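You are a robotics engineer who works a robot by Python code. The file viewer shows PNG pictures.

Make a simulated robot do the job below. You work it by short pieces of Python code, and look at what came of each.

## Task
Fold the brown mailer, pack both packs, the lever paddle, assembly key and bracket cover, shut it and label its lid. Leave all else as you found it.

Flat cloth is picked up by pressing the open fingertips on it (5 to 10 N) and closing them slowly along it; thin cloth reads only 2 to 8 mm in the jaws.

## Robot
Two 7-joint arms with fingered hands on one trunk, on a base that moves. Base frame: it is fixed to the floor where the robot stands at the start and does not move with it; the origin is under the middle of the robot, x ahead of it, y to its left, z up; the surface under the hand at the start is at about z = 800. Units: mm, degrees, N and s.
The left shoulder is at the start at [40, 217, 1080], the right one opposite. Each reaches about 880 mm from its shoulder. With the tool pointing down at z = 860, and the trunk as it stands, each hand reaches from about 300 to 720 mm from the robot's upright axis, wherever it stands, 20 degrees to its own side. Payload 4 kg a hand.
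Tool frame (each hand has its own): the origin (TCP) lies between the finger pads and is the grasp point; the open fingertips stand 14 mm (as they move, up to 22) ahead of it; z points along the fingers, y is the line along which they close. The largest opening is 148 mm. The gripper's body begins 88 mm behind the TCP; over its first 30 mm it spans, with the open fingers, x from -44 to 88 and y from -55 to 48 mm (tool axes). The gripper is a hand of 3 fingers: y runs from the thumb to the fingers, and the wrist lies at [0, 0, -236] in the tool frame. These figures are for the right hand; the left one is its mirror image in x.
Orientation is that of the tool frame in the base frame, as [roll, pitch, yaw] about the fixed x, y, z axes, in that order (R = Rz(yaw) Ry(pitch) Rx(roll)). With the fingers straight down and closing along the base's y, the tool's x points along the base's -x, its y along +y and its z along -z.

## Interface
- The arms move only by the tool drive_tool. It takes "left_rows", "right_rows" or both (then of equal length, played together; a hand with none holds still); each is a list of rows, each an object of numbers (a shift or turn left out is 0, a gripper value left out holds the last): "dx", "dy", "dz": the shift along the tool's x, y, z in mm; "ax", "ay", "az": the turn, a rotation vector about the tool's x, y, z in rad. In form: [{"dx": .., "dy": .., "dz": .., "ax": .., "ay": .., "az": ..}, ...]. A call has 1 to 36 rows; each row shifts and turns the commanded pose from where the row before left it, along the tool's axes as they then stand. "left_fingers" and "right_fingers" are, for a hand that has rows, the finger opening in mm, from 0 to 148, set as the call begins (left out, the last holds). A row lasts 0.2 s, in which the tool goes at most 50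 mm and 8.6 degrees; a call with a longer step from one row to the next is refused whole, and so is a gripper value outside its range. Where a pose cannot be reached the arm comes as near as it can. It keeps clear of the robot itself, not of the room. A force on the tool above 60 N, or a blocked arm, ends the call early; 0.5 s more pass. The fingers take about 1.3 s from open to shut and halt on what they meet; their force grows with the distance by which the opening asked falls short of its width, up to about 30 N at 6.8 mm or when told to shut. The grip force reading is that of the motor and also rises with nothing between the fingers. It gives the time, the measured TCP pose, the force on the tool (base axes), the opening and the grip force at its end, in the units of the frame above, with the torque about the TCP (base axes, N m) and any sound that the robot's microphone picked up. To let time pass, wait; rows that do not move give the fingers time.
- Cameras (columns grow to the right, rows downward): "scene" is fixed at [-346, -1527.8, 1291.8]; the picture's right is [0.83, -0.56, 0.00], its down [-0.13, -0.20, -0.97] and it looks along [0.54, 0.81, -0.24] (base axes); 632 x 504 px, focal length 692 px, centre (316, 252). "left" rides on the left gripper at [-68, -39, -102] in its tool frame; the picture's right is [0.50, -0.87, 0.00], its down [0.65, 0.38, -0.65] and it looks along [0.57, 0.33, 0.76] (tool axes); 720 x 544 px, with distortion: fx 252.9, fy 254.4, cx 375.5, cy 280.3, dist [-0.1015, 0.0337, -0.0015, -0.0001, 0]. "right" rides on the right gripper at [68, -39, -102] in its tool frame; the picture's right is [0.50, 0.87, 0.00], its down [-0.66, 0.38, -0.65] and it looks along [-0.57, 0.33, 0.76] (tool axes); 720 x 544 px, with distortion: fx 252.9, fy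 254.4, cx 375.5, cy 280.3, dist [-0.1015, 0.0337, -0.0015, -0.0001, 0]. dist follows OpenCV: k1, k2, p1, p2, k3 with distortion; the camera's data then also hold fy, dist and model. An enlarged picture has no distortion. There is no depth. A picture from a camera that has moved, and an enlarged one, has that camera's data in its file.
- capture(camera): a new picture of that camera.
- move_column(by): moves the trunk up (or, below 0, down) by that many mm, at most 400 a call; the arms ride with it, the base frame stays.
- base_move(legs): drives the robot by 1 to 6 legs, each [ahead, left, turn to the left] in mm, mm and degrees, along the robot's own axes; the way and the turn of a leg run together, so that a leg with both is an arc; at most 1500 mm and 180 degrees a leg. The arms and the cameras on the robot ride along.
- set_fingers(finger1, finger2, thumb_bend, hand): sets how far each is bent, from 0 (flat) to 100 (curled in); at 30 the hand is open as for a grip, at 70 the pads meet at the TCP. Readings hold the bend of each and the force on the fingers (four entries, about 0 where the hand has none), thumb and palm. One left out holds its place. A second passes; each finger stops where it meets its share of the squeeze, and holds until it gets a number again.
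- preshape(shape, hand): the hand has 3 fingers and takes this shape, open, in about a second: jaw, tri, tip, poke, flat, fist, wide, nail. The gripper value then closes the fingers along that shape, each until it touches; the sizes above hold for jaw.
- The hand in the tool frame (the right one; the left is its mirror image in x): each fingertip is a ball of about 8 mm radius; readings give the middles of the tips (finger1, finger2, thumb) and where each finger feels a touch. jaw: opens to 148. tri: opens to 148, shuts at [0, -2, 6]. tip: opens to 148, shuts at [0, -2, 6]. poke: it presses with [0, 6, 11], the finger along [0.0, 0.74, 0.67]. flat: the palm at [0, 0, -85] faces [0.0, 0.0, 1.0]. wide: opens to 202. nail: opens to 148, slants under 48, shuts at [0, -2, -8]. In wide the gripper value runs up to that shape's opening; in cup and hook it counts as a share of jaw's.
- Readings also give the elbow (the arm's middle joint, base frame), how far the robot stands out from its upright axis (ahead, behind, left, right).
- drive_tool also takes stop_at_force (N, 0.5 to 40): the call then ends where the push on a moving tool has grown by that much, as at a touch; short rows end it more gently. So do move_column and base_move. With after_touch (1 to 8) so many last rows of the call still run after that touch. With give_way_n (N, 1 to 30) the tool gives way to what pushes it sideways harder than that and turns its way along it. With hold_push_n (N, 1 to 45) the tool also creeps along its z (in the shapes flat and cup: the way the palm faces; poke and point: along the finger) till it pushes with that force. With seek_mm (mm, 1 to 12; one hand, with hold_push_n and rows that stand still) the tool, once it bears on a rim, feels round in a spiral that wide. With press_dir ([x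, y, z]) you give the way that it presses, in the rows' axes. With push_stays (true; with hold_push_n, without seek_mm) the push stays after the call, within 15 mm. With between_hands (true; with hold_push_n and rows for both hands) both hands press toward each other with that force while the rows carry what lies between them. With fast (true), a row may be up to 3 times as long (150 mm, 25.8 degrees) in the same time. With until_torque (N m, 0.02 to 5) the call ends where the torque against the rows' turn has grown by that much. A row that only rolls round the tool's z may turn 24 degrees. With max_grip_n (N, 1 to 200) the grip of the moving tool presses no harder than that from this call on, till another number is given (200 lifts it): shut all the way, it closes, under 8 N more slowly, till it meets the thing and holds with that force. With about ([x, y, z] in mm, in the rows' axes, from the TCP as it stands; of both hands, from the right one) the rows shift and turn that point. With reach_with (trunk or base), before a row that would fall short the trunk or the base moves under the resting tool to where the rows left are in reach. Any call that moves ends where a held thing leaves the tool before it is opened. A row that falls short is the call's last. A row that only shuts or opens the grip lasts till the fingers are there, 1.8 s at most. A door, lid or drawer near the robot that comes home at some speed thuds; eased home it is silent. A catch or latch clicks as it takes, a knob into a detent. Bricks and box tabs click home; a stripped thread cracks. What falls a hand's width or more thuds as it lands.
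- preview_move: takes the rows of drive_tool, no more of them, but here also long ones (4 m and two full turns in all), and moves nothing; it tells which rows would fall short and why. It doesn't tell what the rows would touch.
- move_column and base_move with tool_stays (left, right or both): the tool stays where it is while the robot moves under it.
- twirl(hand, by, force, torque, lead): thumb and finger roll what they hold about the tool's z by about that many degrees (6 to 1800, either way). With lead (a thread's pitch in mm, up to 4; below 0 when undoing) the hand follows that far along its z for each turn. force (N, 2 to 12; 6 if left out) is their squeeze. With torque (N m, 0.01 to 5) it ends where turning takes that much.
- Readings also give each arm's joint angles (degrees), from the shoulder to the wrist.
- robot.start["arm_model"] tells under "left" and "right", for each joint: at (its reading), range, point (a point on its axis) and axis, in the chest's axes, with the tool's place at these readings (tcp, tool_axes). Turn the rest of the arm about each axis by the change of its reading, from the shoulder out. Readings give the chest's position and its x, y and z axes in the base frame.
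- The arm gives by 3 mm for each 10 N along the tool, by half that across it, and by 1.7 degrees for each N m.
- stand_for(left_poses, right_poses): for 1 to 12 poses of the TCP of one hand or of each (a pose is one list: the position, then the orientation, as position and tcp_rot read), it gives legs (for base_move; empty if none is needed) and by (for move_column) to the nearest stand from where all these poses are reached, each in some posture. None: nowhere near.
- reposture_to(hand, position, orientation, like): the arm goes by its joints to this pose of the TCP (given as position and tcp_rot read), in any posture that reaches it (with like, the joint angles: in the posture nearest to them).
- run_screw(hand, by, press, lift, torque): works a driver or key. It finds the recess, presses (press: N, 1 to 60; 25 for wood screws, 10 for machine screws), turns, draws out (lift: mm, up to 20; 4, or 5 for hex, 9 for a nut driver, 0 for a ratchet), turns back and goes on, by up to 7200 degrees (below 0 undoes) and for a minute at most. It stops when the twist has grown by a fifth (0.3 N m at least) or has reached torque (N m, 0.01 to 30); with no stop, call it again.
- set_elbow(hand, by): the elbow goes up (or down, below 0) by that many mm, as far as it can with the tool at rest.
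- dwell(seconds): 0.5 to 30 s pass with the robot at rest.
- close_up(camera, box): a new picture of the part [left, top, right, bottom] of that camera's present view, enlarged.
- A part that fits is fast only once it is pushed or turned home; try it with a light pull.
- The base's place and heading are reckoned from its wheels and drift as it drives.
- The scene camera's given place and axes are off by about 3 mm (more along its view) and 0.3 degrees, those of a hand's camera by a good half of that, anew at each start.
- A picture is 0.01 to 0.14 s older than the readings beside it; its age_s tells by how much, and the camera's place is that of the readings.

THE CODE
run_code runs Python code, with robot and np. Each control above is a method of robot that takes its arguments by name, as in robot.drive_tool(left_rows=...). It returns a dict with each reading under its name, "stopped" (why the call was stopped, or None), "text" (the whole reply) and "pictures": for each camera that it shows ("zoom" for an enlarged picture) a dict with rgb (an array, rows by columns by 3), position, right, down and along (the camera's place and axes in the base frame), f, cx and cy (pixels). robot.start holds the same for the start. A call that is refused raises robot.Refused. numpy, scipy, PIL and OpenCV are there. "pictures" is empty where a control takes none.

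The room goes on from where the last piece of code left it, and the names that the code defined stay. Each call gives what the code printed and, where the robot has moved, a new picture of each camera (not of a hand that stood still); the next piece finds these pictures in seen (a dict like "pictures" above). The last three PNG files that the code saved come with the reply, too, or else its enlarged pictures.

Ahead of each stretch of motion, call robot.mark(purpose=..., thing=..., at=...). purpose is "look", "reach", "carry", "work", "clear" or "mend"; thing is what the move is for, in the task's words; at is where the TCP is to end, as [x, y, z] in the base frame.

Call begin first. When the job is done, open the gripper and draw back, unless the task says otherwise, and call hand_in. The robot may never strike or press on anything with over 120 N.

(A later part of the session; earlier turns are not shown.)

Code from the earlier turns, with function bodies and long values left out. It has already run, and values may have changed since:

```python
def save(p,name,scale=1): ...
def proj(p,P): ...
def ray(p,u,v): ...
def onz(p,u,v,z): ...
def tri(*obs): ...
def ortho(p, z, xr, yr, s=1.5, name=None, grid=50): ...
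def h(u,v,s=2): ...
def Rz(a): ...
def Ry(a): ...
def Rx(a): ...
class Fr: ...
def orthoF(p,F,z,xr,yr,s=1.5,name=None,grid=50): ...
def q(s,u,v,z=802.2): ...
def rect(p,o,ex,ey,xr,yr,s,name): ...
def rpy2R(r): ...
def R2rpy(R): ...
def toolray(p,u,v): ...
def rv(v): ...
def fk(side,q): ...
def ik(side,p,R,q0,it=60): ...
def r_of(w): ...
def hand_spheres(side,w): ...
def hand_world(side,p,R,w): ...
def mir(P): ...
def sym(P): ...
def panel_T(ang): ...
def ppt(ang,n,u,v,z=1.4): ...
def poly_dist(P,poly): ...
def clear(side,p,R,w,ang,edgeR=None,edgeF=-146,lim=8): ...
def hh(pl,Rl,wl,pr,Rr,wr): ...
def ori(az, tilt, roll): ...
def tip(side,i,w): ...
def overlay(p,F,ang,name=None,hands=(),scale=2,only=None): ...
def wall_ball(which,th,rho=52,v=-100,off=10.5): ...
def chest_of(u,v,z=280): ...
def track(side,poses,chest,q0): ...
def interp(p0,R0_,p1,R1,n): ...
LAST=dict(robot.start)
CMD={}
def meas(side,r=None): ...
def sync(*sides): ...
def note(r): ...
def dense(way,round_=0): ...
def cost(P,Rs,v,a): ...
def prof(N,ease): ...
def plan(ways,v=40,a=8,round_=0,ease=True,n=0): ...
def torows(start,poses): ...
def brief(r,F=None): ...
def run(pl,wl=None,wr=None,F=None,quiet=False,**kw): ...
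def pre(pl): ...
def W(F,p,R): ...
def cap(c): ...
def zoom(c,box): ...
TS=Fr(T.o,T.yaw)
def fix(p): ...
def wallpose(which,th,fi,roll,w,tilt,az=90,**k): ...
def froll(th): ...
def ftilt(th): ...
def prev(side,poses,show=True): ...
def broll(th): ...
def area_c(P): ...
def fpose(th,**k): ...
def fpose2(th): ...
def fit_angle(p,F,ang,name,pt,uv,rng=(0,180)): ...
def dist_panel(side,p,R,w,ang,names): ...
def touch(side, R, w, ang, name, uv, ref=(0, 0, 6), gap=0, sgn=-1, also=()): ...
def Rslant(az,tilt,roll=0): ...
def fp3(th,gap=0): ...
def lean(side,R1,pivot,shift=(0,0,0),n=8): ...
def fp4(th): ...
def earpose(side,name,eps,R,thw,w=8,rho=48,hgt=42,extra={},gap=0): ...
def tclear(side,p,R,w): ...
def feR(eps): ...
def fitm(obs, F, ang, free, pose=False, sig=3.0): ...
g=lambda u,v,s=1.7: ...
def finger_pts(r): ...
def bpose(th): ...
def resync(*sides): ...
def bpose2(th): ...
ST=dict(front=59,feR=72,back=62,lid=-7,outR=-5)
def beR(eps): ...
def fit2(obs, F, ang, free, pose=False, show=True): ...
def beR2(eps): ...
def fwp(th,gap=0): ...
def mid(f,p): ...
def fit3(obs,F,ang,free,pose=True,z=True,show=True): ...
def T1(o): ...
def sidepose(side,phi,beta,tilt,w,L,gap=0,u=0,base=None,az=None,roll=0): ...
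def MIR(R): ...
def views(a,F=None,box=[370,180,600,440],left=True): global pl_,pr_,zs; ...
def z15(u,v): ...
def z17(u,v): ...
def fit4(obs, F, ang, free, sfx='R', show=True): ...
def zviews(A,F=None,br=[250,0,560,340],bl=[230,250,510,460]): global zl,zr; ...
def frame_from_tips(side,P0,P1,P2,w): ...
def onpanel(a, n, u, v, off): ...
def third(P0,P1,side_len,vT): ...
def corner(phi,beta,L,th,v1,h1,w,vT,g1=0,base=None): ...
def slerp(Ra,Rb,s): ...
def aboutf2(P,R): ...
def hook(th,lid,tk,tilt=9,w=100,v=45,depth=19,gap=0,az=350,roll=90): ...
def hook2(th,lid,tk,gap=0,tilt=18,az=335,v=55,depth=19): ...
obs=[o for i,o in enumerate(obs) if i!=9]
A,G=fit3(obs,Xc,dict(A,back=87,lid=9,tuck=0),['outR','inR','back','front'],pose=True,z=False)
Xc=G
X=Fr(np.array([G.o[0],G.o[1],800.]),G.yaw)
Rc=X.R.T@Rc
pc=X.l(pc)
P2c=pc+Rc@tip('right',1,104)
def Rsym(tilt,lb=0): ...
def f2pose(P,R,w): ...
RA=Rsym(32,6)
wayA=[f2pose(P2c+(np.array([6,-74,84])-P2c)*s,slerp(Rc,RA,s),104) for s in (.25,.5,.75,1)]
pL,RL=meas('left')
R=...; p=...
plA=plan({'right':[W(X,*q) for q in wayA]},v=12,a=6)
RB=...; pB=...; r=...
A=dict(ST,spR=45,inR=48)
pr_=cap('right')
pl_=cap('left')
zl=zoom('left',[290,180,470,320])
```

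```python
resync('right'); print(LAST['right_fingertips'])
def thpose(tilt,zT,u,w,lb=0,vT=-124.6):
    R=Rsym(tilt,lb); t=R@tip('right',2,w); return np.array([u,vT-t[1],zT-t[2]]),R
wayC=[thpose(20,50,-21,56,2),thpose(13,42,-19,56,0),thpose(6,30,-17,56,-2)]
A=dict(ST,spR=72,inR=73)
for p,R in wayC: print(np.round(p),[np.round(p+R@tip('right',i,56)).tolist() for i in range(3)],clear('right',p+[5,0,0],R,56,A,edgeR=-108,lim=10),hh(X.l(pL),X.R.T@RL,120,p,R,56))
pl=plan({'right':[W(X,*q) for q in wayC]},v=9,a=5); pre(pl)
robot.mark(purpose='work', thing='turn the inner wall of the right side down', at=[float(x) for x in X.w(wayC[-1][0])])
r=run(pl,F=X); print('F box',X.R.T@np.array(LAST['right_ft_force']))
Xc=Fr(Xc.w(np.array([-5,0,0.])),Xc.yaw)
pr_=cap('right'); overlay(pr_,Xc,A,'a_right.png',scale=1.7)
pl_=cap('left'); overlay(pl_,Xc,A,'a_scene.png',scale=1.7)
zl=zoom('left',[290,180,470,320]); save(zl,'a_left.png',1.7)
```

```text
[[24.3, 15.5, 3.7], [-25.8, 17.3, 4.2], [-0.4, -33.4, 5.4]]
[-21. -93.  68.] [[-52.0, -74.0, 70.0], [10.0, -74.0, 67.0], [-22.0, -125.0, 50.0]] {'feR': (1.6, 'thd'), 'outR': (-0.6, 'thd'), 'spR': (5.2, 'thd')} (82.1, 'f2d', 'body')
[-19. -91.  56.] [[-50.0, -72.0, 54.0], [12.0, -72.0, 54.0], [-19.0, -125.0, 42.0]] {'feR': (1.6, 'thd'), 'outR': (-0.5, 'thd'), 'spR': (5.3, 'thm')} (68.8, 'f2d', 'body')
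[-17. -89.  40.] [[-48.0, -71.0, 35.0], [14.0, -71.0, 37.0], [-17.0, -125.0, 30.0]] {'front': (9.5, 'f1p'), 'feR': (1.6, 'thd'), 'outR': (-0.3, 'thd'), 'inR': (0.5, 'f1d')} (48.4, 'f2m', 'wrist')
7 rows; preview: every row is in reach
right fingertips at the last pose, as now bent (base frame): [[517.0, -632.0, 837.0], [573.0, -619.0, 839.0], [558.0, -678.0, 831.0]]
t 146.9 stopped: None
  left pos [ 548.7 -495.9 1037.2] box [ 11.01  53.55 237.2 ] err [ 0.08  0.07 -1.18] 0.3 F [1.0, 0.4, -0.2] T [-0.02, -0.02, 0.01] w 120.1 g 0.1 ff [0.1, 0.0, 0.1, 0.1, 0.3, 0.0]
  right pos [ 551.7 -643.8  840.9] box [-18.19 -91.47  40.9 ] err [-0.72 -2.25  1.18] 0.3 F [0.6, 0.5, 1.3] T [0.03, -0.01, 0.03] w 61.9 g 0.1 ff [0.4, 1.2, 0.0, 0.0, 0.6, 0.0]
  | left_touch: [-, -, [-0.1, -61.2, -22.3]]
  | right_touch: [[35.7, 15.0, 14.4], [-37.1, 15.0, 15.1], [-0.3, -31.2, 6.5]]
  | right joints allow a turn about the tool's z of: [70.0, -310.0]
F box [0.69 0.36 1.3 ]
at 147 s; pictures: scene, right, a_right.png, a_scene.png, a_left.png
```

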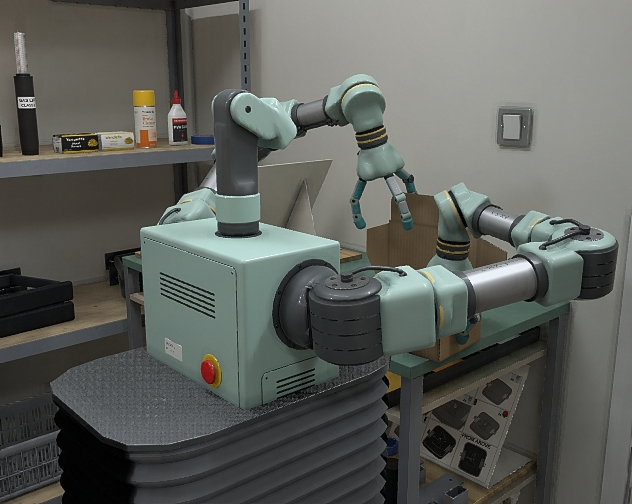

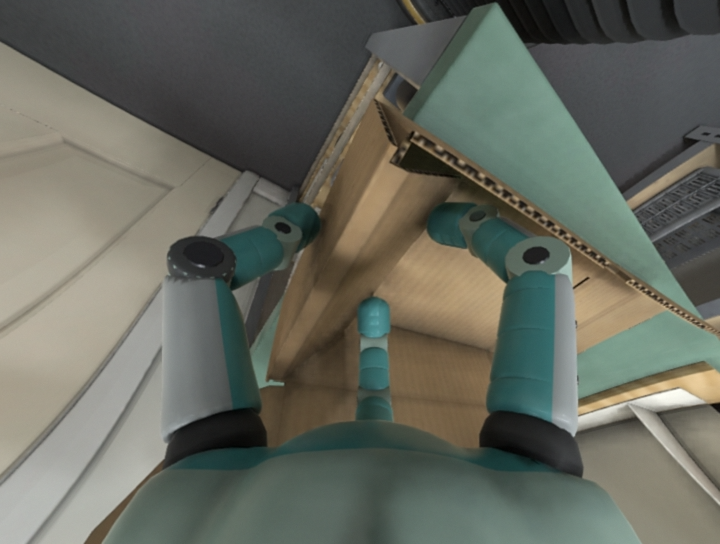

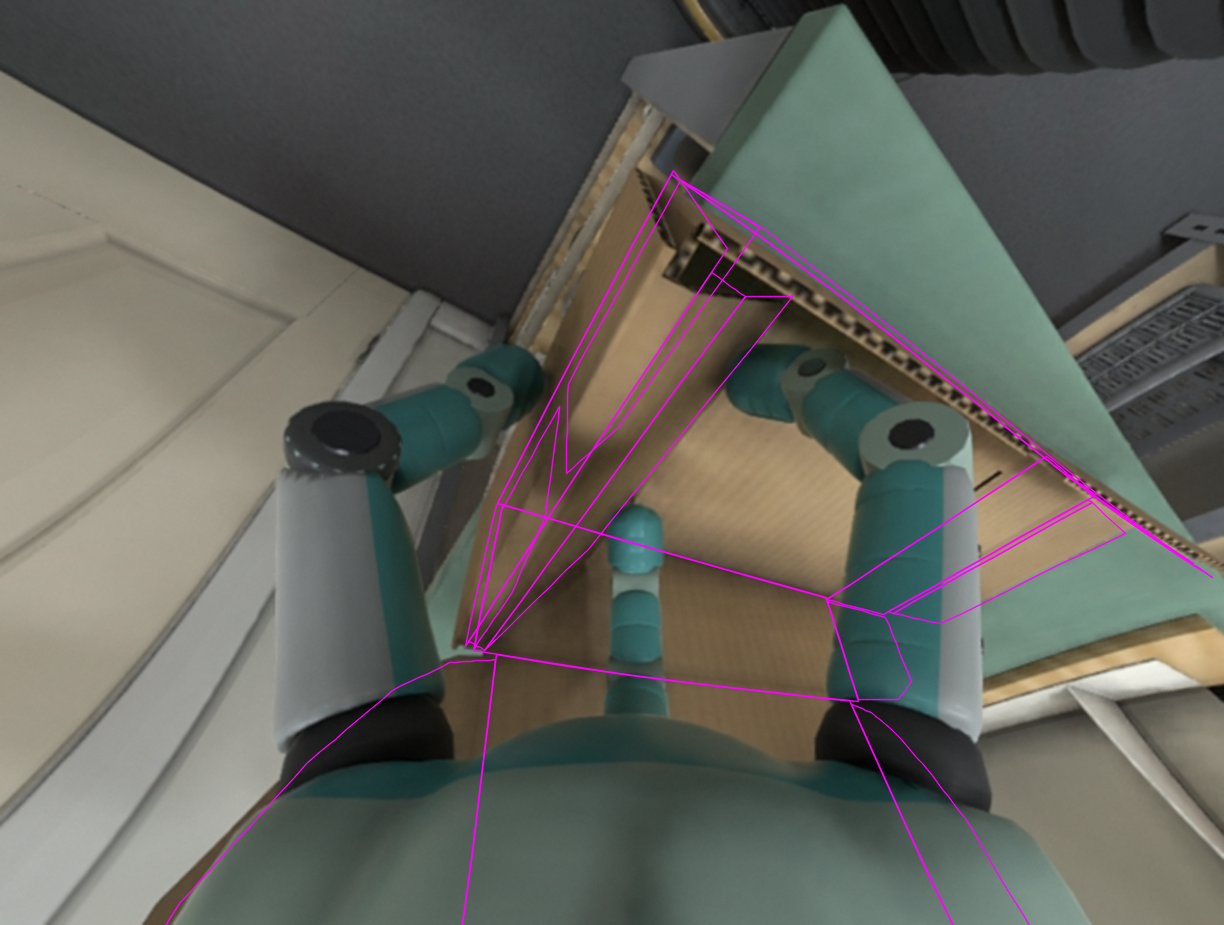

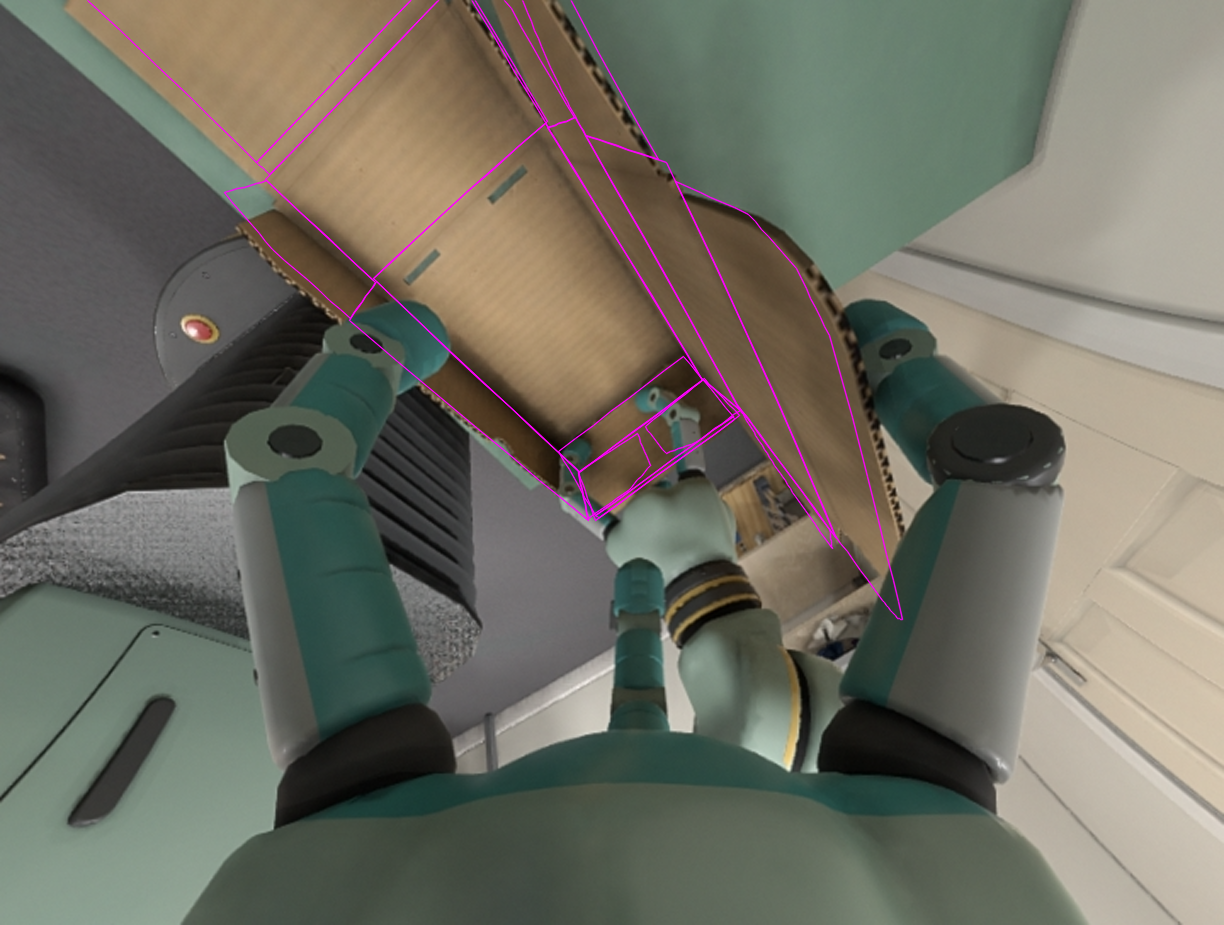

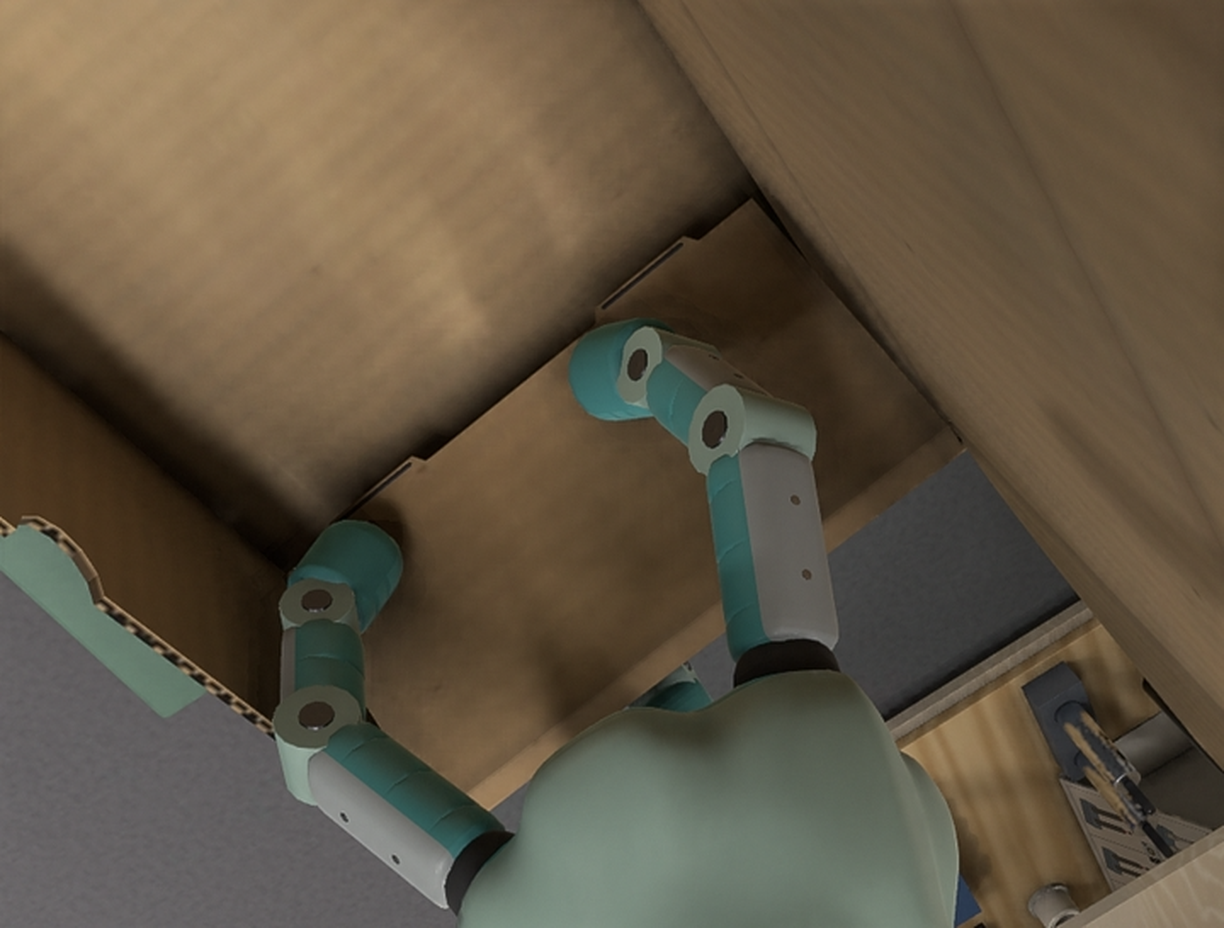

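```python
resync('right')
p,R=CMD['right']; pl0=X.l(p)
tg=W(X,pl0+[2,8,-3],Rsym(3,-2))
pl=plan({'right':[tg]},n=10,ease=False)
robot.mark(purpose='work', thing='press the inner wall of the right side out against the ears', at=[float(x) for x in tg[0]])
r=run(pl,wr=0,F=X); print('F box',X.R.T@np.array(LAST['right_ft_force']),LAST['right_fingertips']); print(r['text'][:1500])
pr_=cap('right'); save(pr_,'a_right.png',1.7)
pl_=cap('left'); save(pl_,'a_scene.png',1.7)
zl=zoom('left',[290,170,470,310]); zl['rgb']=np.clip((zl['rgb']/255.)**0.6*255,0,255).astype(np.uint8); save(zl,'a_left.png',1.7)
```

```text
t 149.5 stopped: None
  left pos [ 548.3 -495.9 1037.5] box [ 10.62  53.64 237.5 ] err [-0.32  0.07 -0.88] 0.3 F [0.0, 0.2, 0.6] T [0.02, -0.01, 0.02] w 120.1 g 0.1 ff [0.0, 0.0, 0.1, 0.0, 0.2, 0.1]
  right pos [ 551.8 -634.8  839.1] box [-16.14 -82.71  39.1 ] err [-0.01  0.82  1.62] 0.1 F [-0.6, -0.3, 1.2] T [0.01, -0.03, -0.06] w 38.9 g 9.3 ff [1.3, 1.3, 0.0, 0.0, 1.6, 0.0]
  | right_touch: [[6.7, 2.6, 13.1], [-7.7, 2.3, 14.1], [0.0, -40.9, 6.0]]
  | right joints allow a turn about the tool's z of: [70.0, -310.0]
F box [-0.65 -0.16  1.2 ] [[6.9, 5.0, 6.8], [-8.3, 5.2, 6.7], [0.7, -47.2, 5.5]]
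time_s: 149.5
left_position: [548.3, -495.9, 1037.5]
left_tcp_rot: [-163.5, -7.7, -80.9]
left_ft_force: [0.0, 0.2, 0.6]
left_ft_torque: [0.02, -0.01, 0.02]
left_grip_width: 120.1
left_grasp_force: 0.1
left_shape: jaw
left_bend: [38.0, 38.0, 38.0]
left_finger forces: [0.0, 0.0, 0.1, 0.0, 0.2, 0.1]
left_fingertips: [[-59.3, 34.3, 5.9], [58.6, 34.3, 5.3], [0.6, -67.8, 6.0]]
left_joint angles: [123.4, 31.1, -85.0, 103.3, -108.9, 114.1, 41.1]
left_elbow: [363.9, -233.7, 1180.3]
right_position: [551.8, -634.8, 839.1]
right_tcp_rot: [176.9, 2.0, -167.5]
right_ft_force: [-0.6, -0.3, 1.2]
right_ft_torque: [0.01, -0.03, -0.06]
right_grip_width: 38.9
right_grasp_force: 9.3
right_shape: jaw
right_bend: [69.0, 69.0, 49.0]
right_finger forces: [1.3, 1.3, 0.0, 0.0, 1.6, 0.0]
right_fingertips: [[6.9, 5.0, 6.8], [-8.3, 5.2, 6.7], [0.7, -47.2, 5.5]]
right_touch: [[6.7, 2.6, 13.1], [-7.7, 2.3, 14.1], [0.0, -40.9, 6.0]]
right_joint angles: [97.7, 22.0, -85.8, 106.3, -119.1, 111.2, 133.0]
right_elbow: [518.6, -928.4, 1047.1]
right joints allow a turn about the tool's z of: [70.0, -310.0]
trunk travel left (down, up): [-168.0, 338.0]
robot x, y, heading: [97.4, -648.4, 6.8]
stands out: [543.0, 276.0, 444.0, 384.0]
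chest position: [100.8, -649.1, 998.5]
chest axes: [[0.9926, 0.121, -0.0043], [-0.121, 0.9927, -0.0004], [0.0043, 0.0009, 1.0]]
at 151 s; pictures: scene, right, a_right.png, a_scene.png, a_left.png
```

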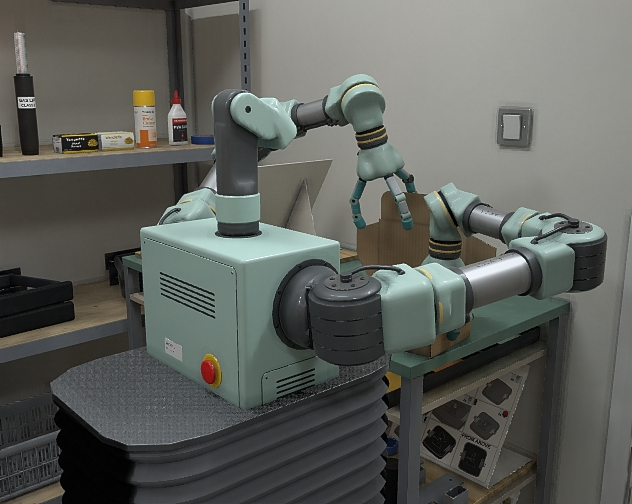

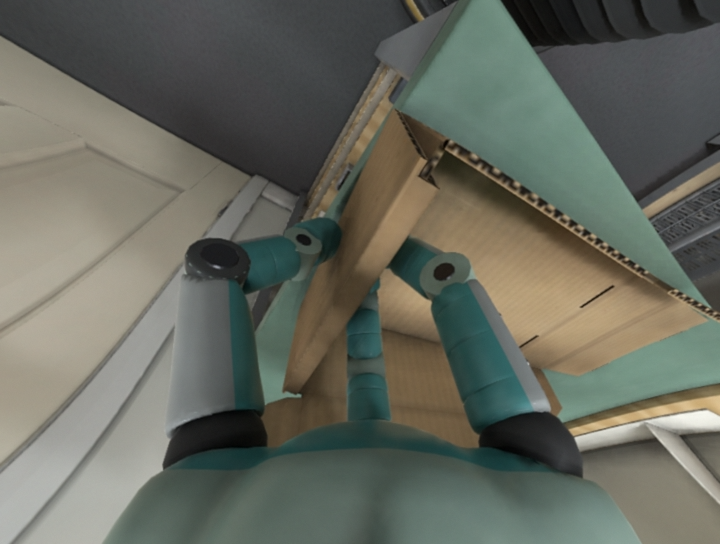

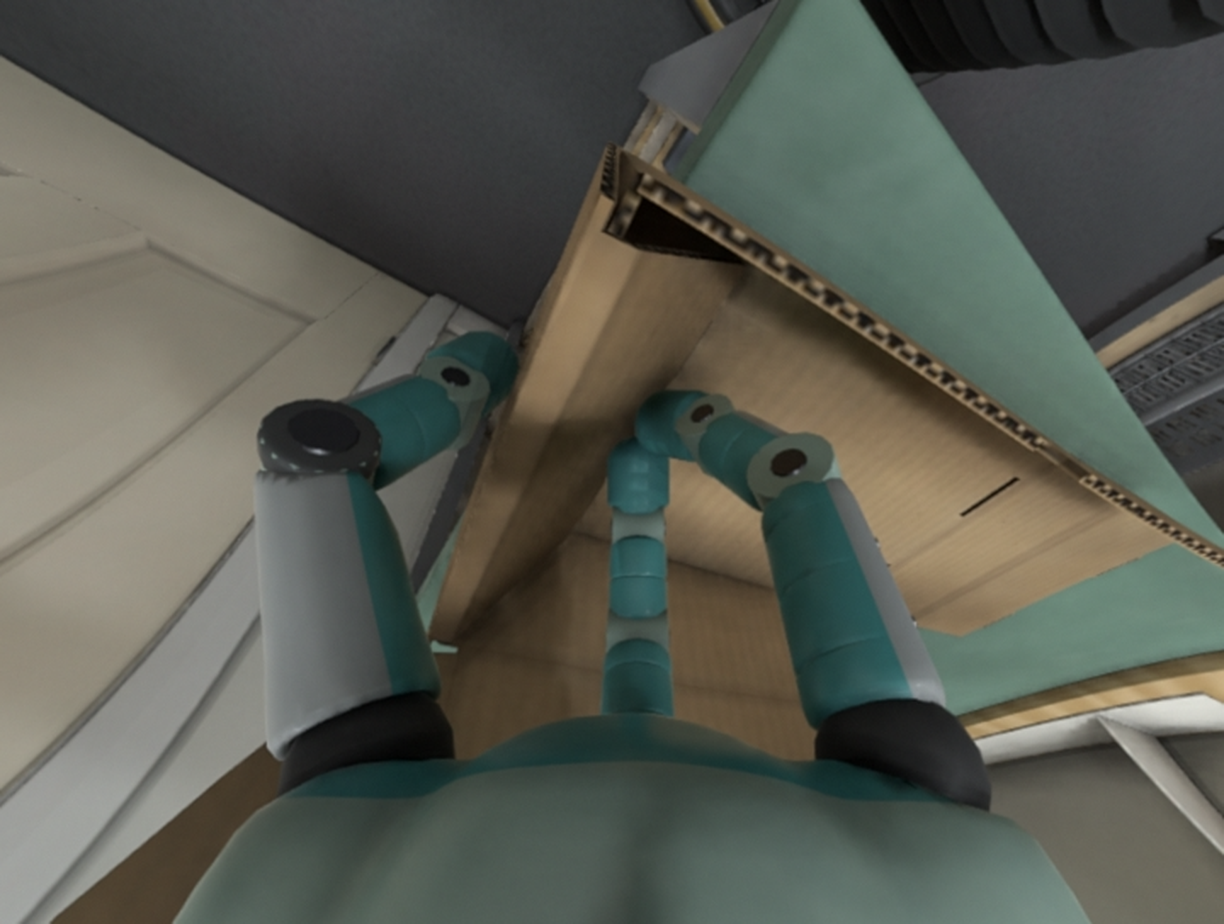

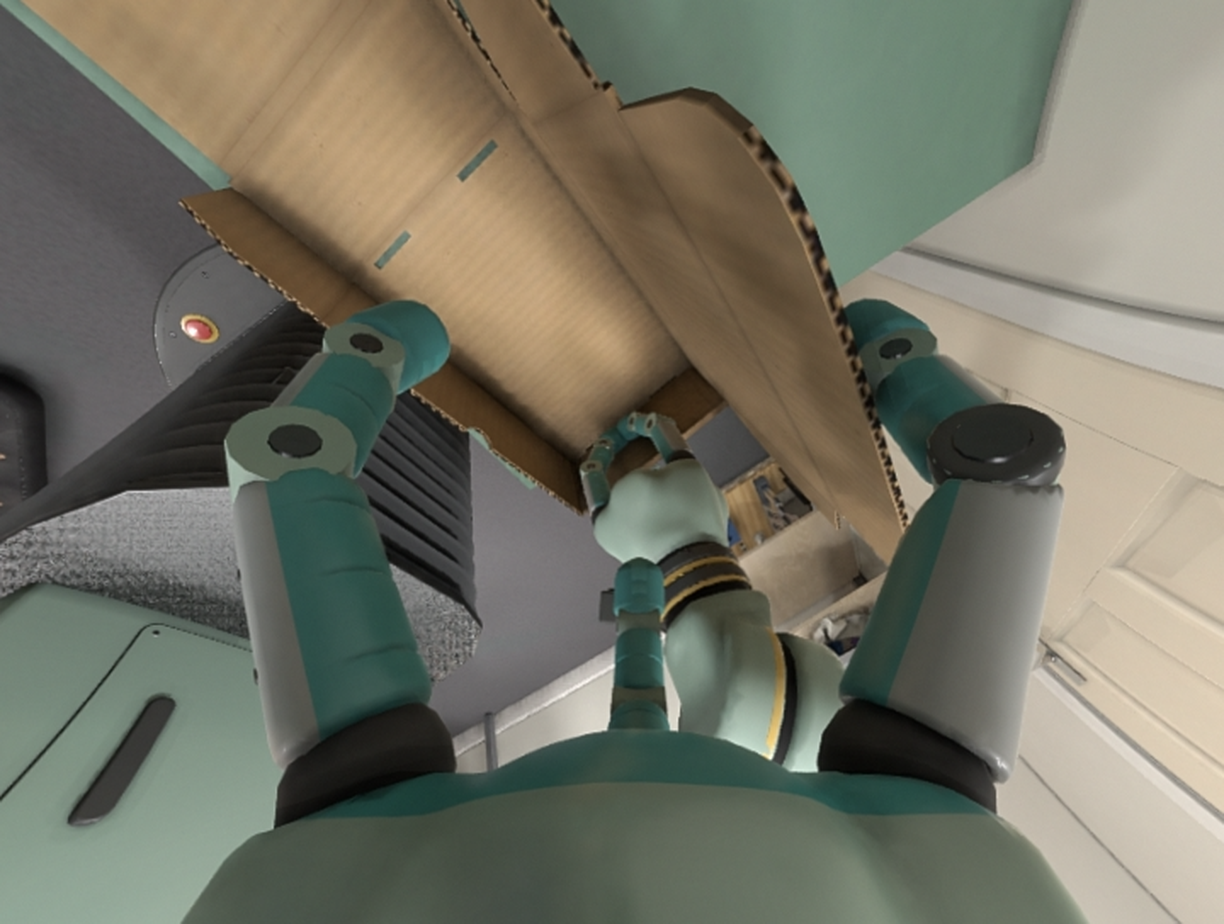

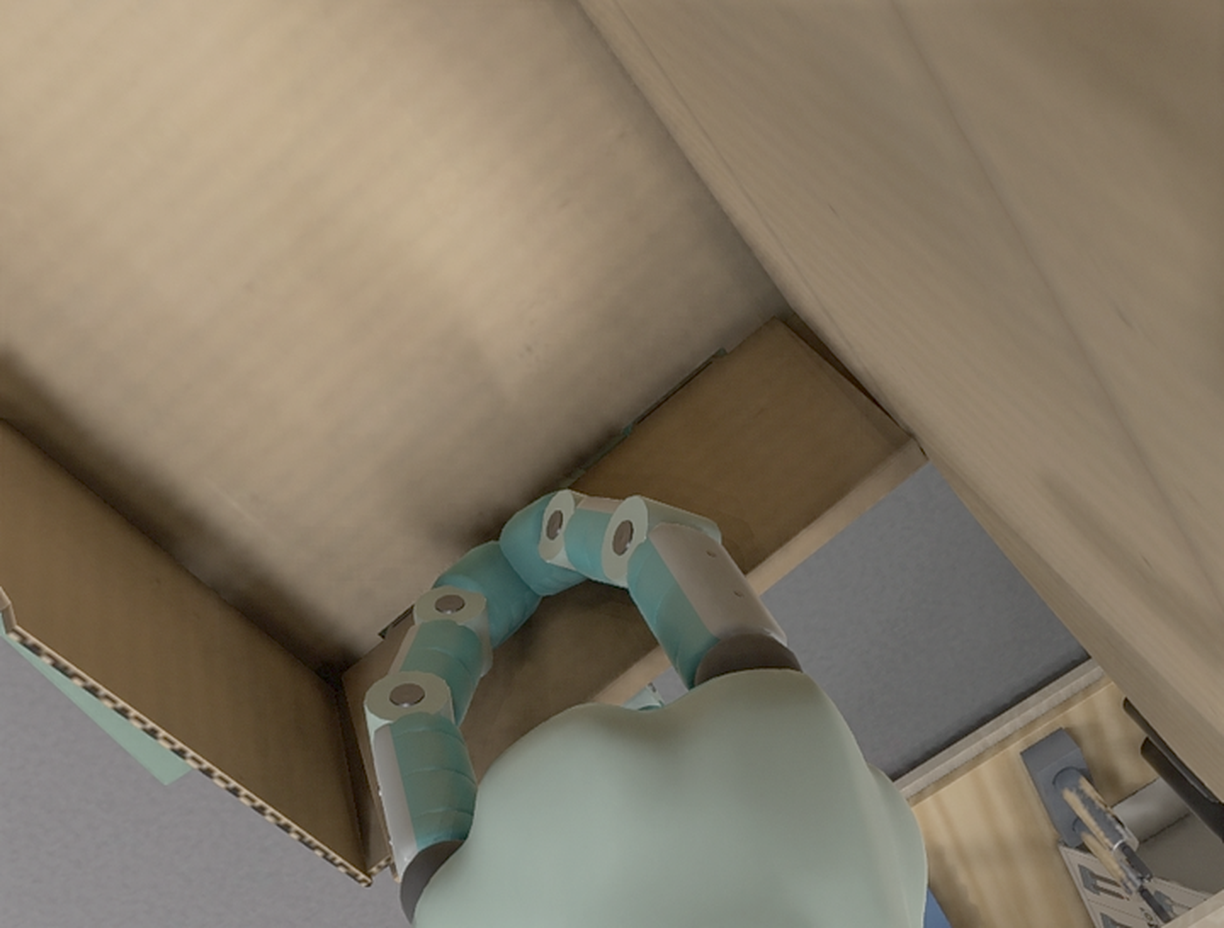

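```python
r=robot.dwell(seconds=1.0); note(r); brief(r,X); print(LAST['right_fingertips'],LAST['right_bend']); print([l for l in r['text'].split('\n') if 'sound' in l or 'click' in l])
pr_=cap('right'); save(pr_,'a_right.png',1.7)
pl_=cap('left'); save(pl_,'a_scene.png',1.7)
zl=zoom('left',[290,170,470,310]); zl['rgb']=np.clip((zl['rgb']/255.)**0.6*255,0,255).astype(np.uint8); save(zl,'a_left.png',1.7)
```

```text
t 151.7 stopped: None
  left pos [ 548.4 -496.  1037.4] box [ 10.69  53.52 237.4 ] err [-0.22 -0.03 -0.98] 0.3 F [0.2, -0.1, 0.2] T [0.02, 0.02, -0.01] w 120.1 g 0.1 ff [0.0, 0.0, 0.0, 0.1, 0.2, 0.0]
  right pos [ 549.9 -634.3  837.2] box [-17.88 -81.81  37.2 ] err [-1.91  1.32 -0.28] 0.3 F [-0.5, -0.2, 0.5] T [0.08, 0.01, 0.01] w 17.9 g 29.8 ff [0.1, 0.0, 0.0, 0.1, 19.5, 0.0]
  | right_touch: [-, -, [-0.6, -21.4, 2.6]]
[[4.4, -6.5, 5.2], [-3.2, -7.4, 4.7], [-0.1, -26.2, 2.9]] [73.0, 73.0, 58.0]
[]
at 152 s; pictures: scene, a_right.png, a_scene.png, a_left.png
```

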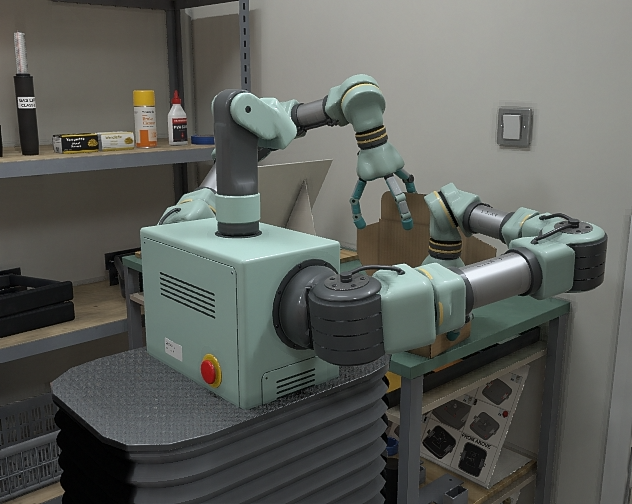

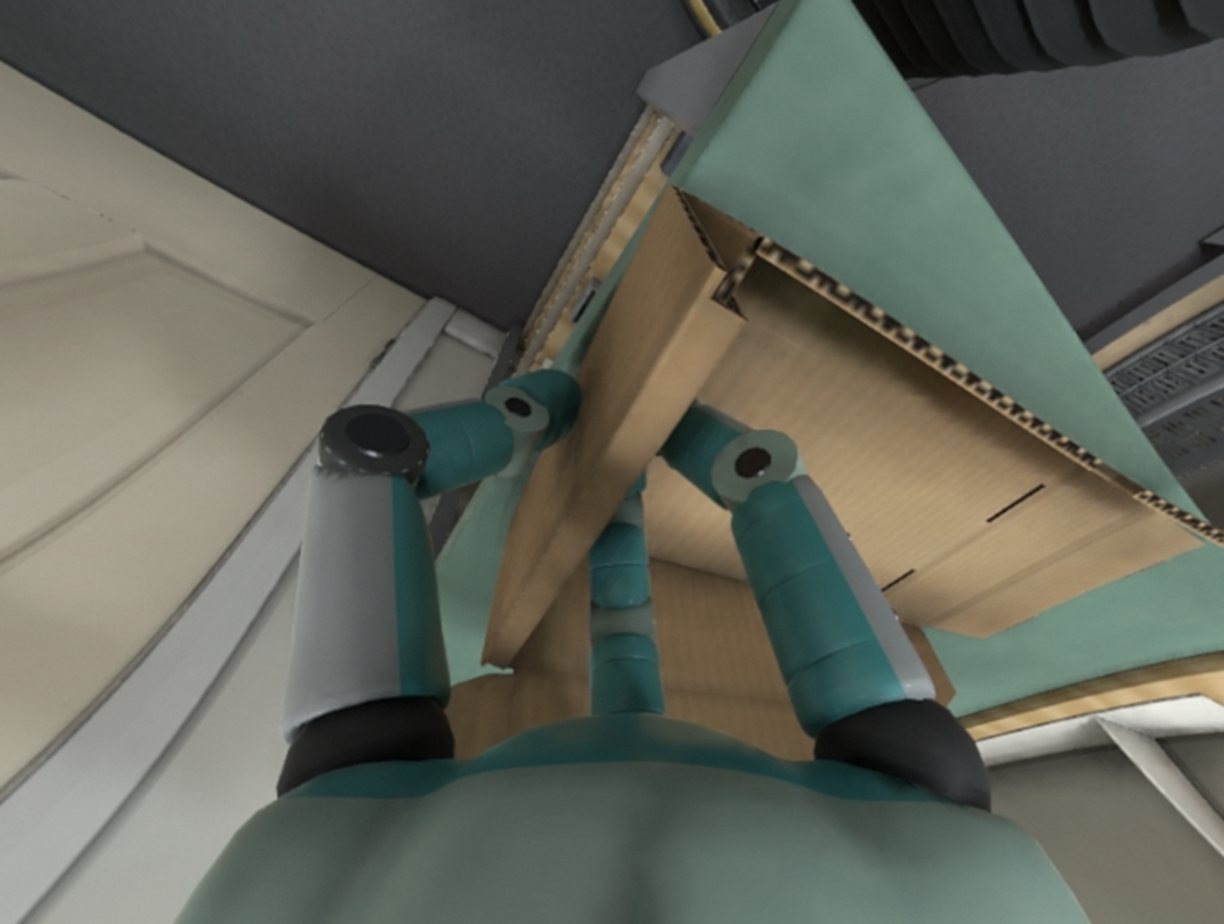

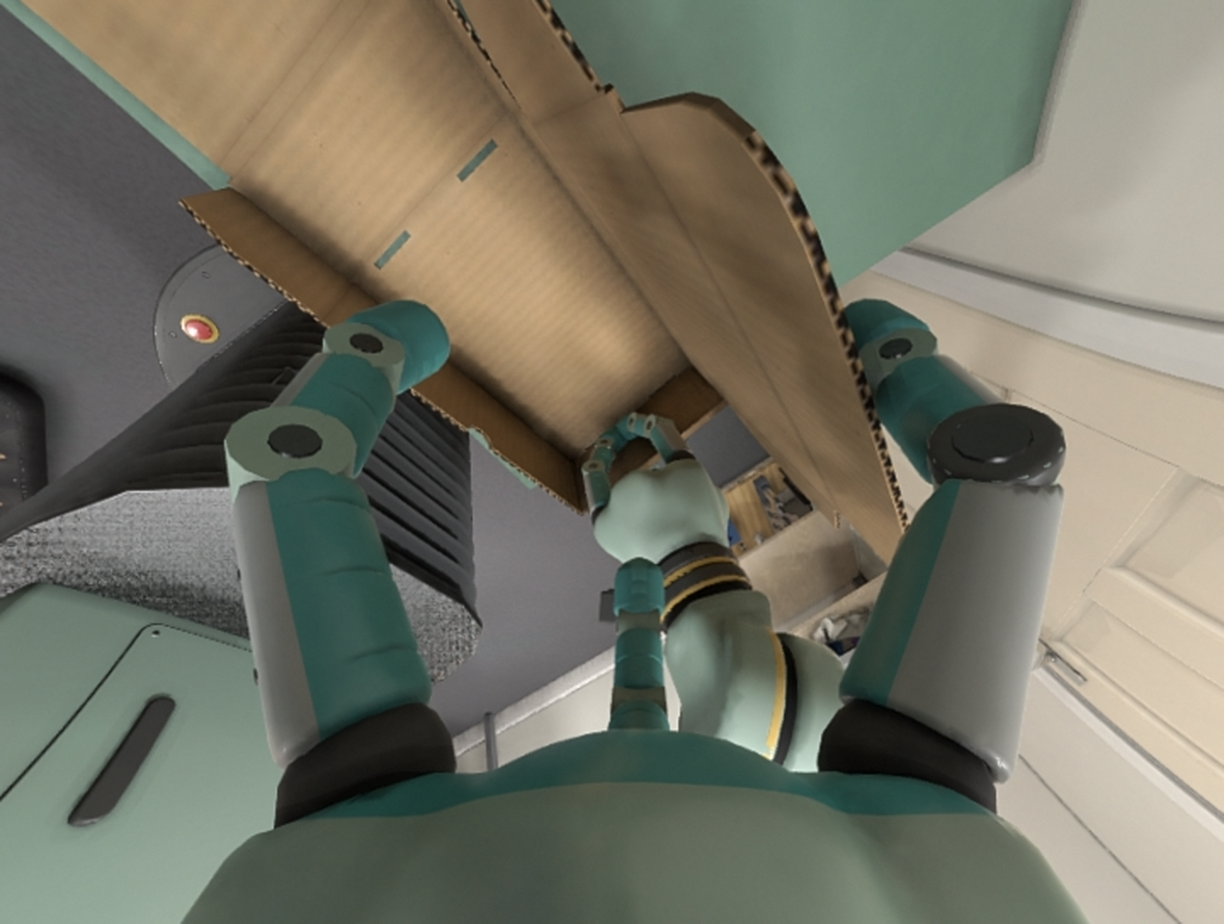

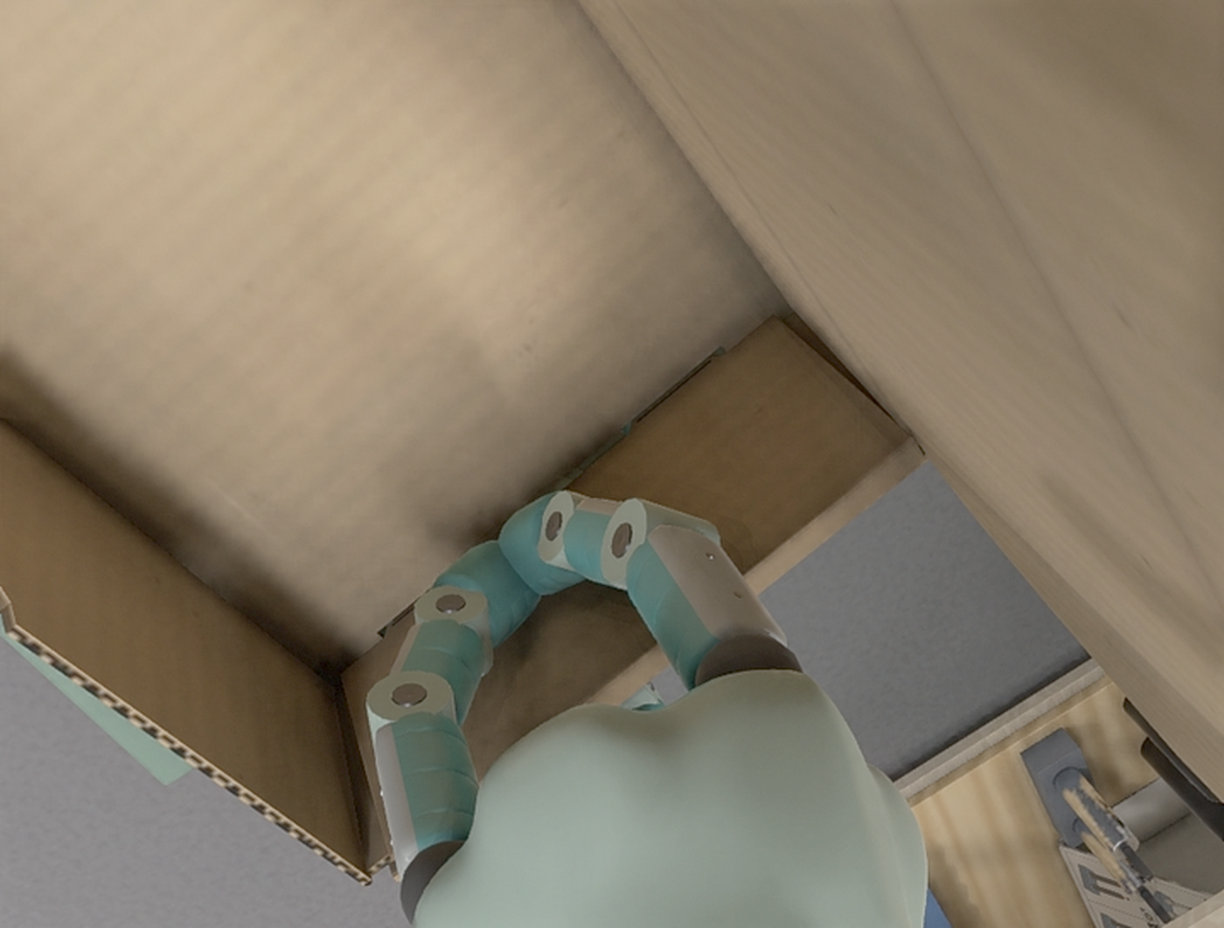

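```python
obs=[(pl_,'floor',(-54,109.5,2.8),g(378,266)),(pl_,'floor',(-24,109.5,2.8),g(408,234)),(pl_,'floor',(24,109.5,2.8),g(460,178)),(pl_,'floor',(54,109.5,2.8),g(493,143)),
(pr_,'outR',(-73,-115,0),g(677,188)),(pr_,'floor',(-54,109.5,2.8),g(1043,487)),(pr_,'floor',(-24,109.5,2.8),g(989,521)),(pl_,'feL',(-123,182),g(180,201)),(pl_,'lid',(286,104),g(606,86)),(pr_,'front',(-141,-112.5),g(760,243)),(pr_,'outR',(76,-183,0),g(484,663))]
A=dict(ST,outR=90,spR=70,inR=110,back=86,lid=5)
A,G=fit3(obs,Xc,A,['front','lid'],pose=True,z=True)
print(TS.l(G.o),G.yaw)
overlay(pr_,G,A,'a_right.png',scale=1.7)
z1=zoom('left',[365,205,425,255]); z1['rgb']=np.clip((z1['rgb']/255.)**0.55*255,0,255).astype(np.uint8); save(z1,'a_left.png',1.5)
z2=zoom('right',[380,95,500,215]); z2['rgb']=np.clip((z2['rgb']/255.)**0.7*255,0,255).astype(np.uint8); save(z2,'a_scene.png',1.5)
p,R=meas('right'); print([np.round(G.l(p+R@np.array(t)),1).tolist() for t in LAST['right_fingertips']])
```

```text
{'front': 85.3, 'lid': 6.5} [-4.  15.2  3.4 -1.4] res [-1.8 -3.3 -1.4 -4.2 -1.2 -4.  -0.2 -4.5 -4.1 -0.3  4.1 -0.8  2.9  0.8 -1.2 -6.9  2.1  2.3 -1.9 -1.2  1.  -0.1]
[ -30.22 -158.19    0.6 ] 15.949157120850684
[[-19.2, -102.2, 30.9], [-11.7, -103.6, 31.6], [-15.9, -122.3, 32.3]]
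at 152 s; pictures: a_right.png, a_left.png, a_scene.png
```

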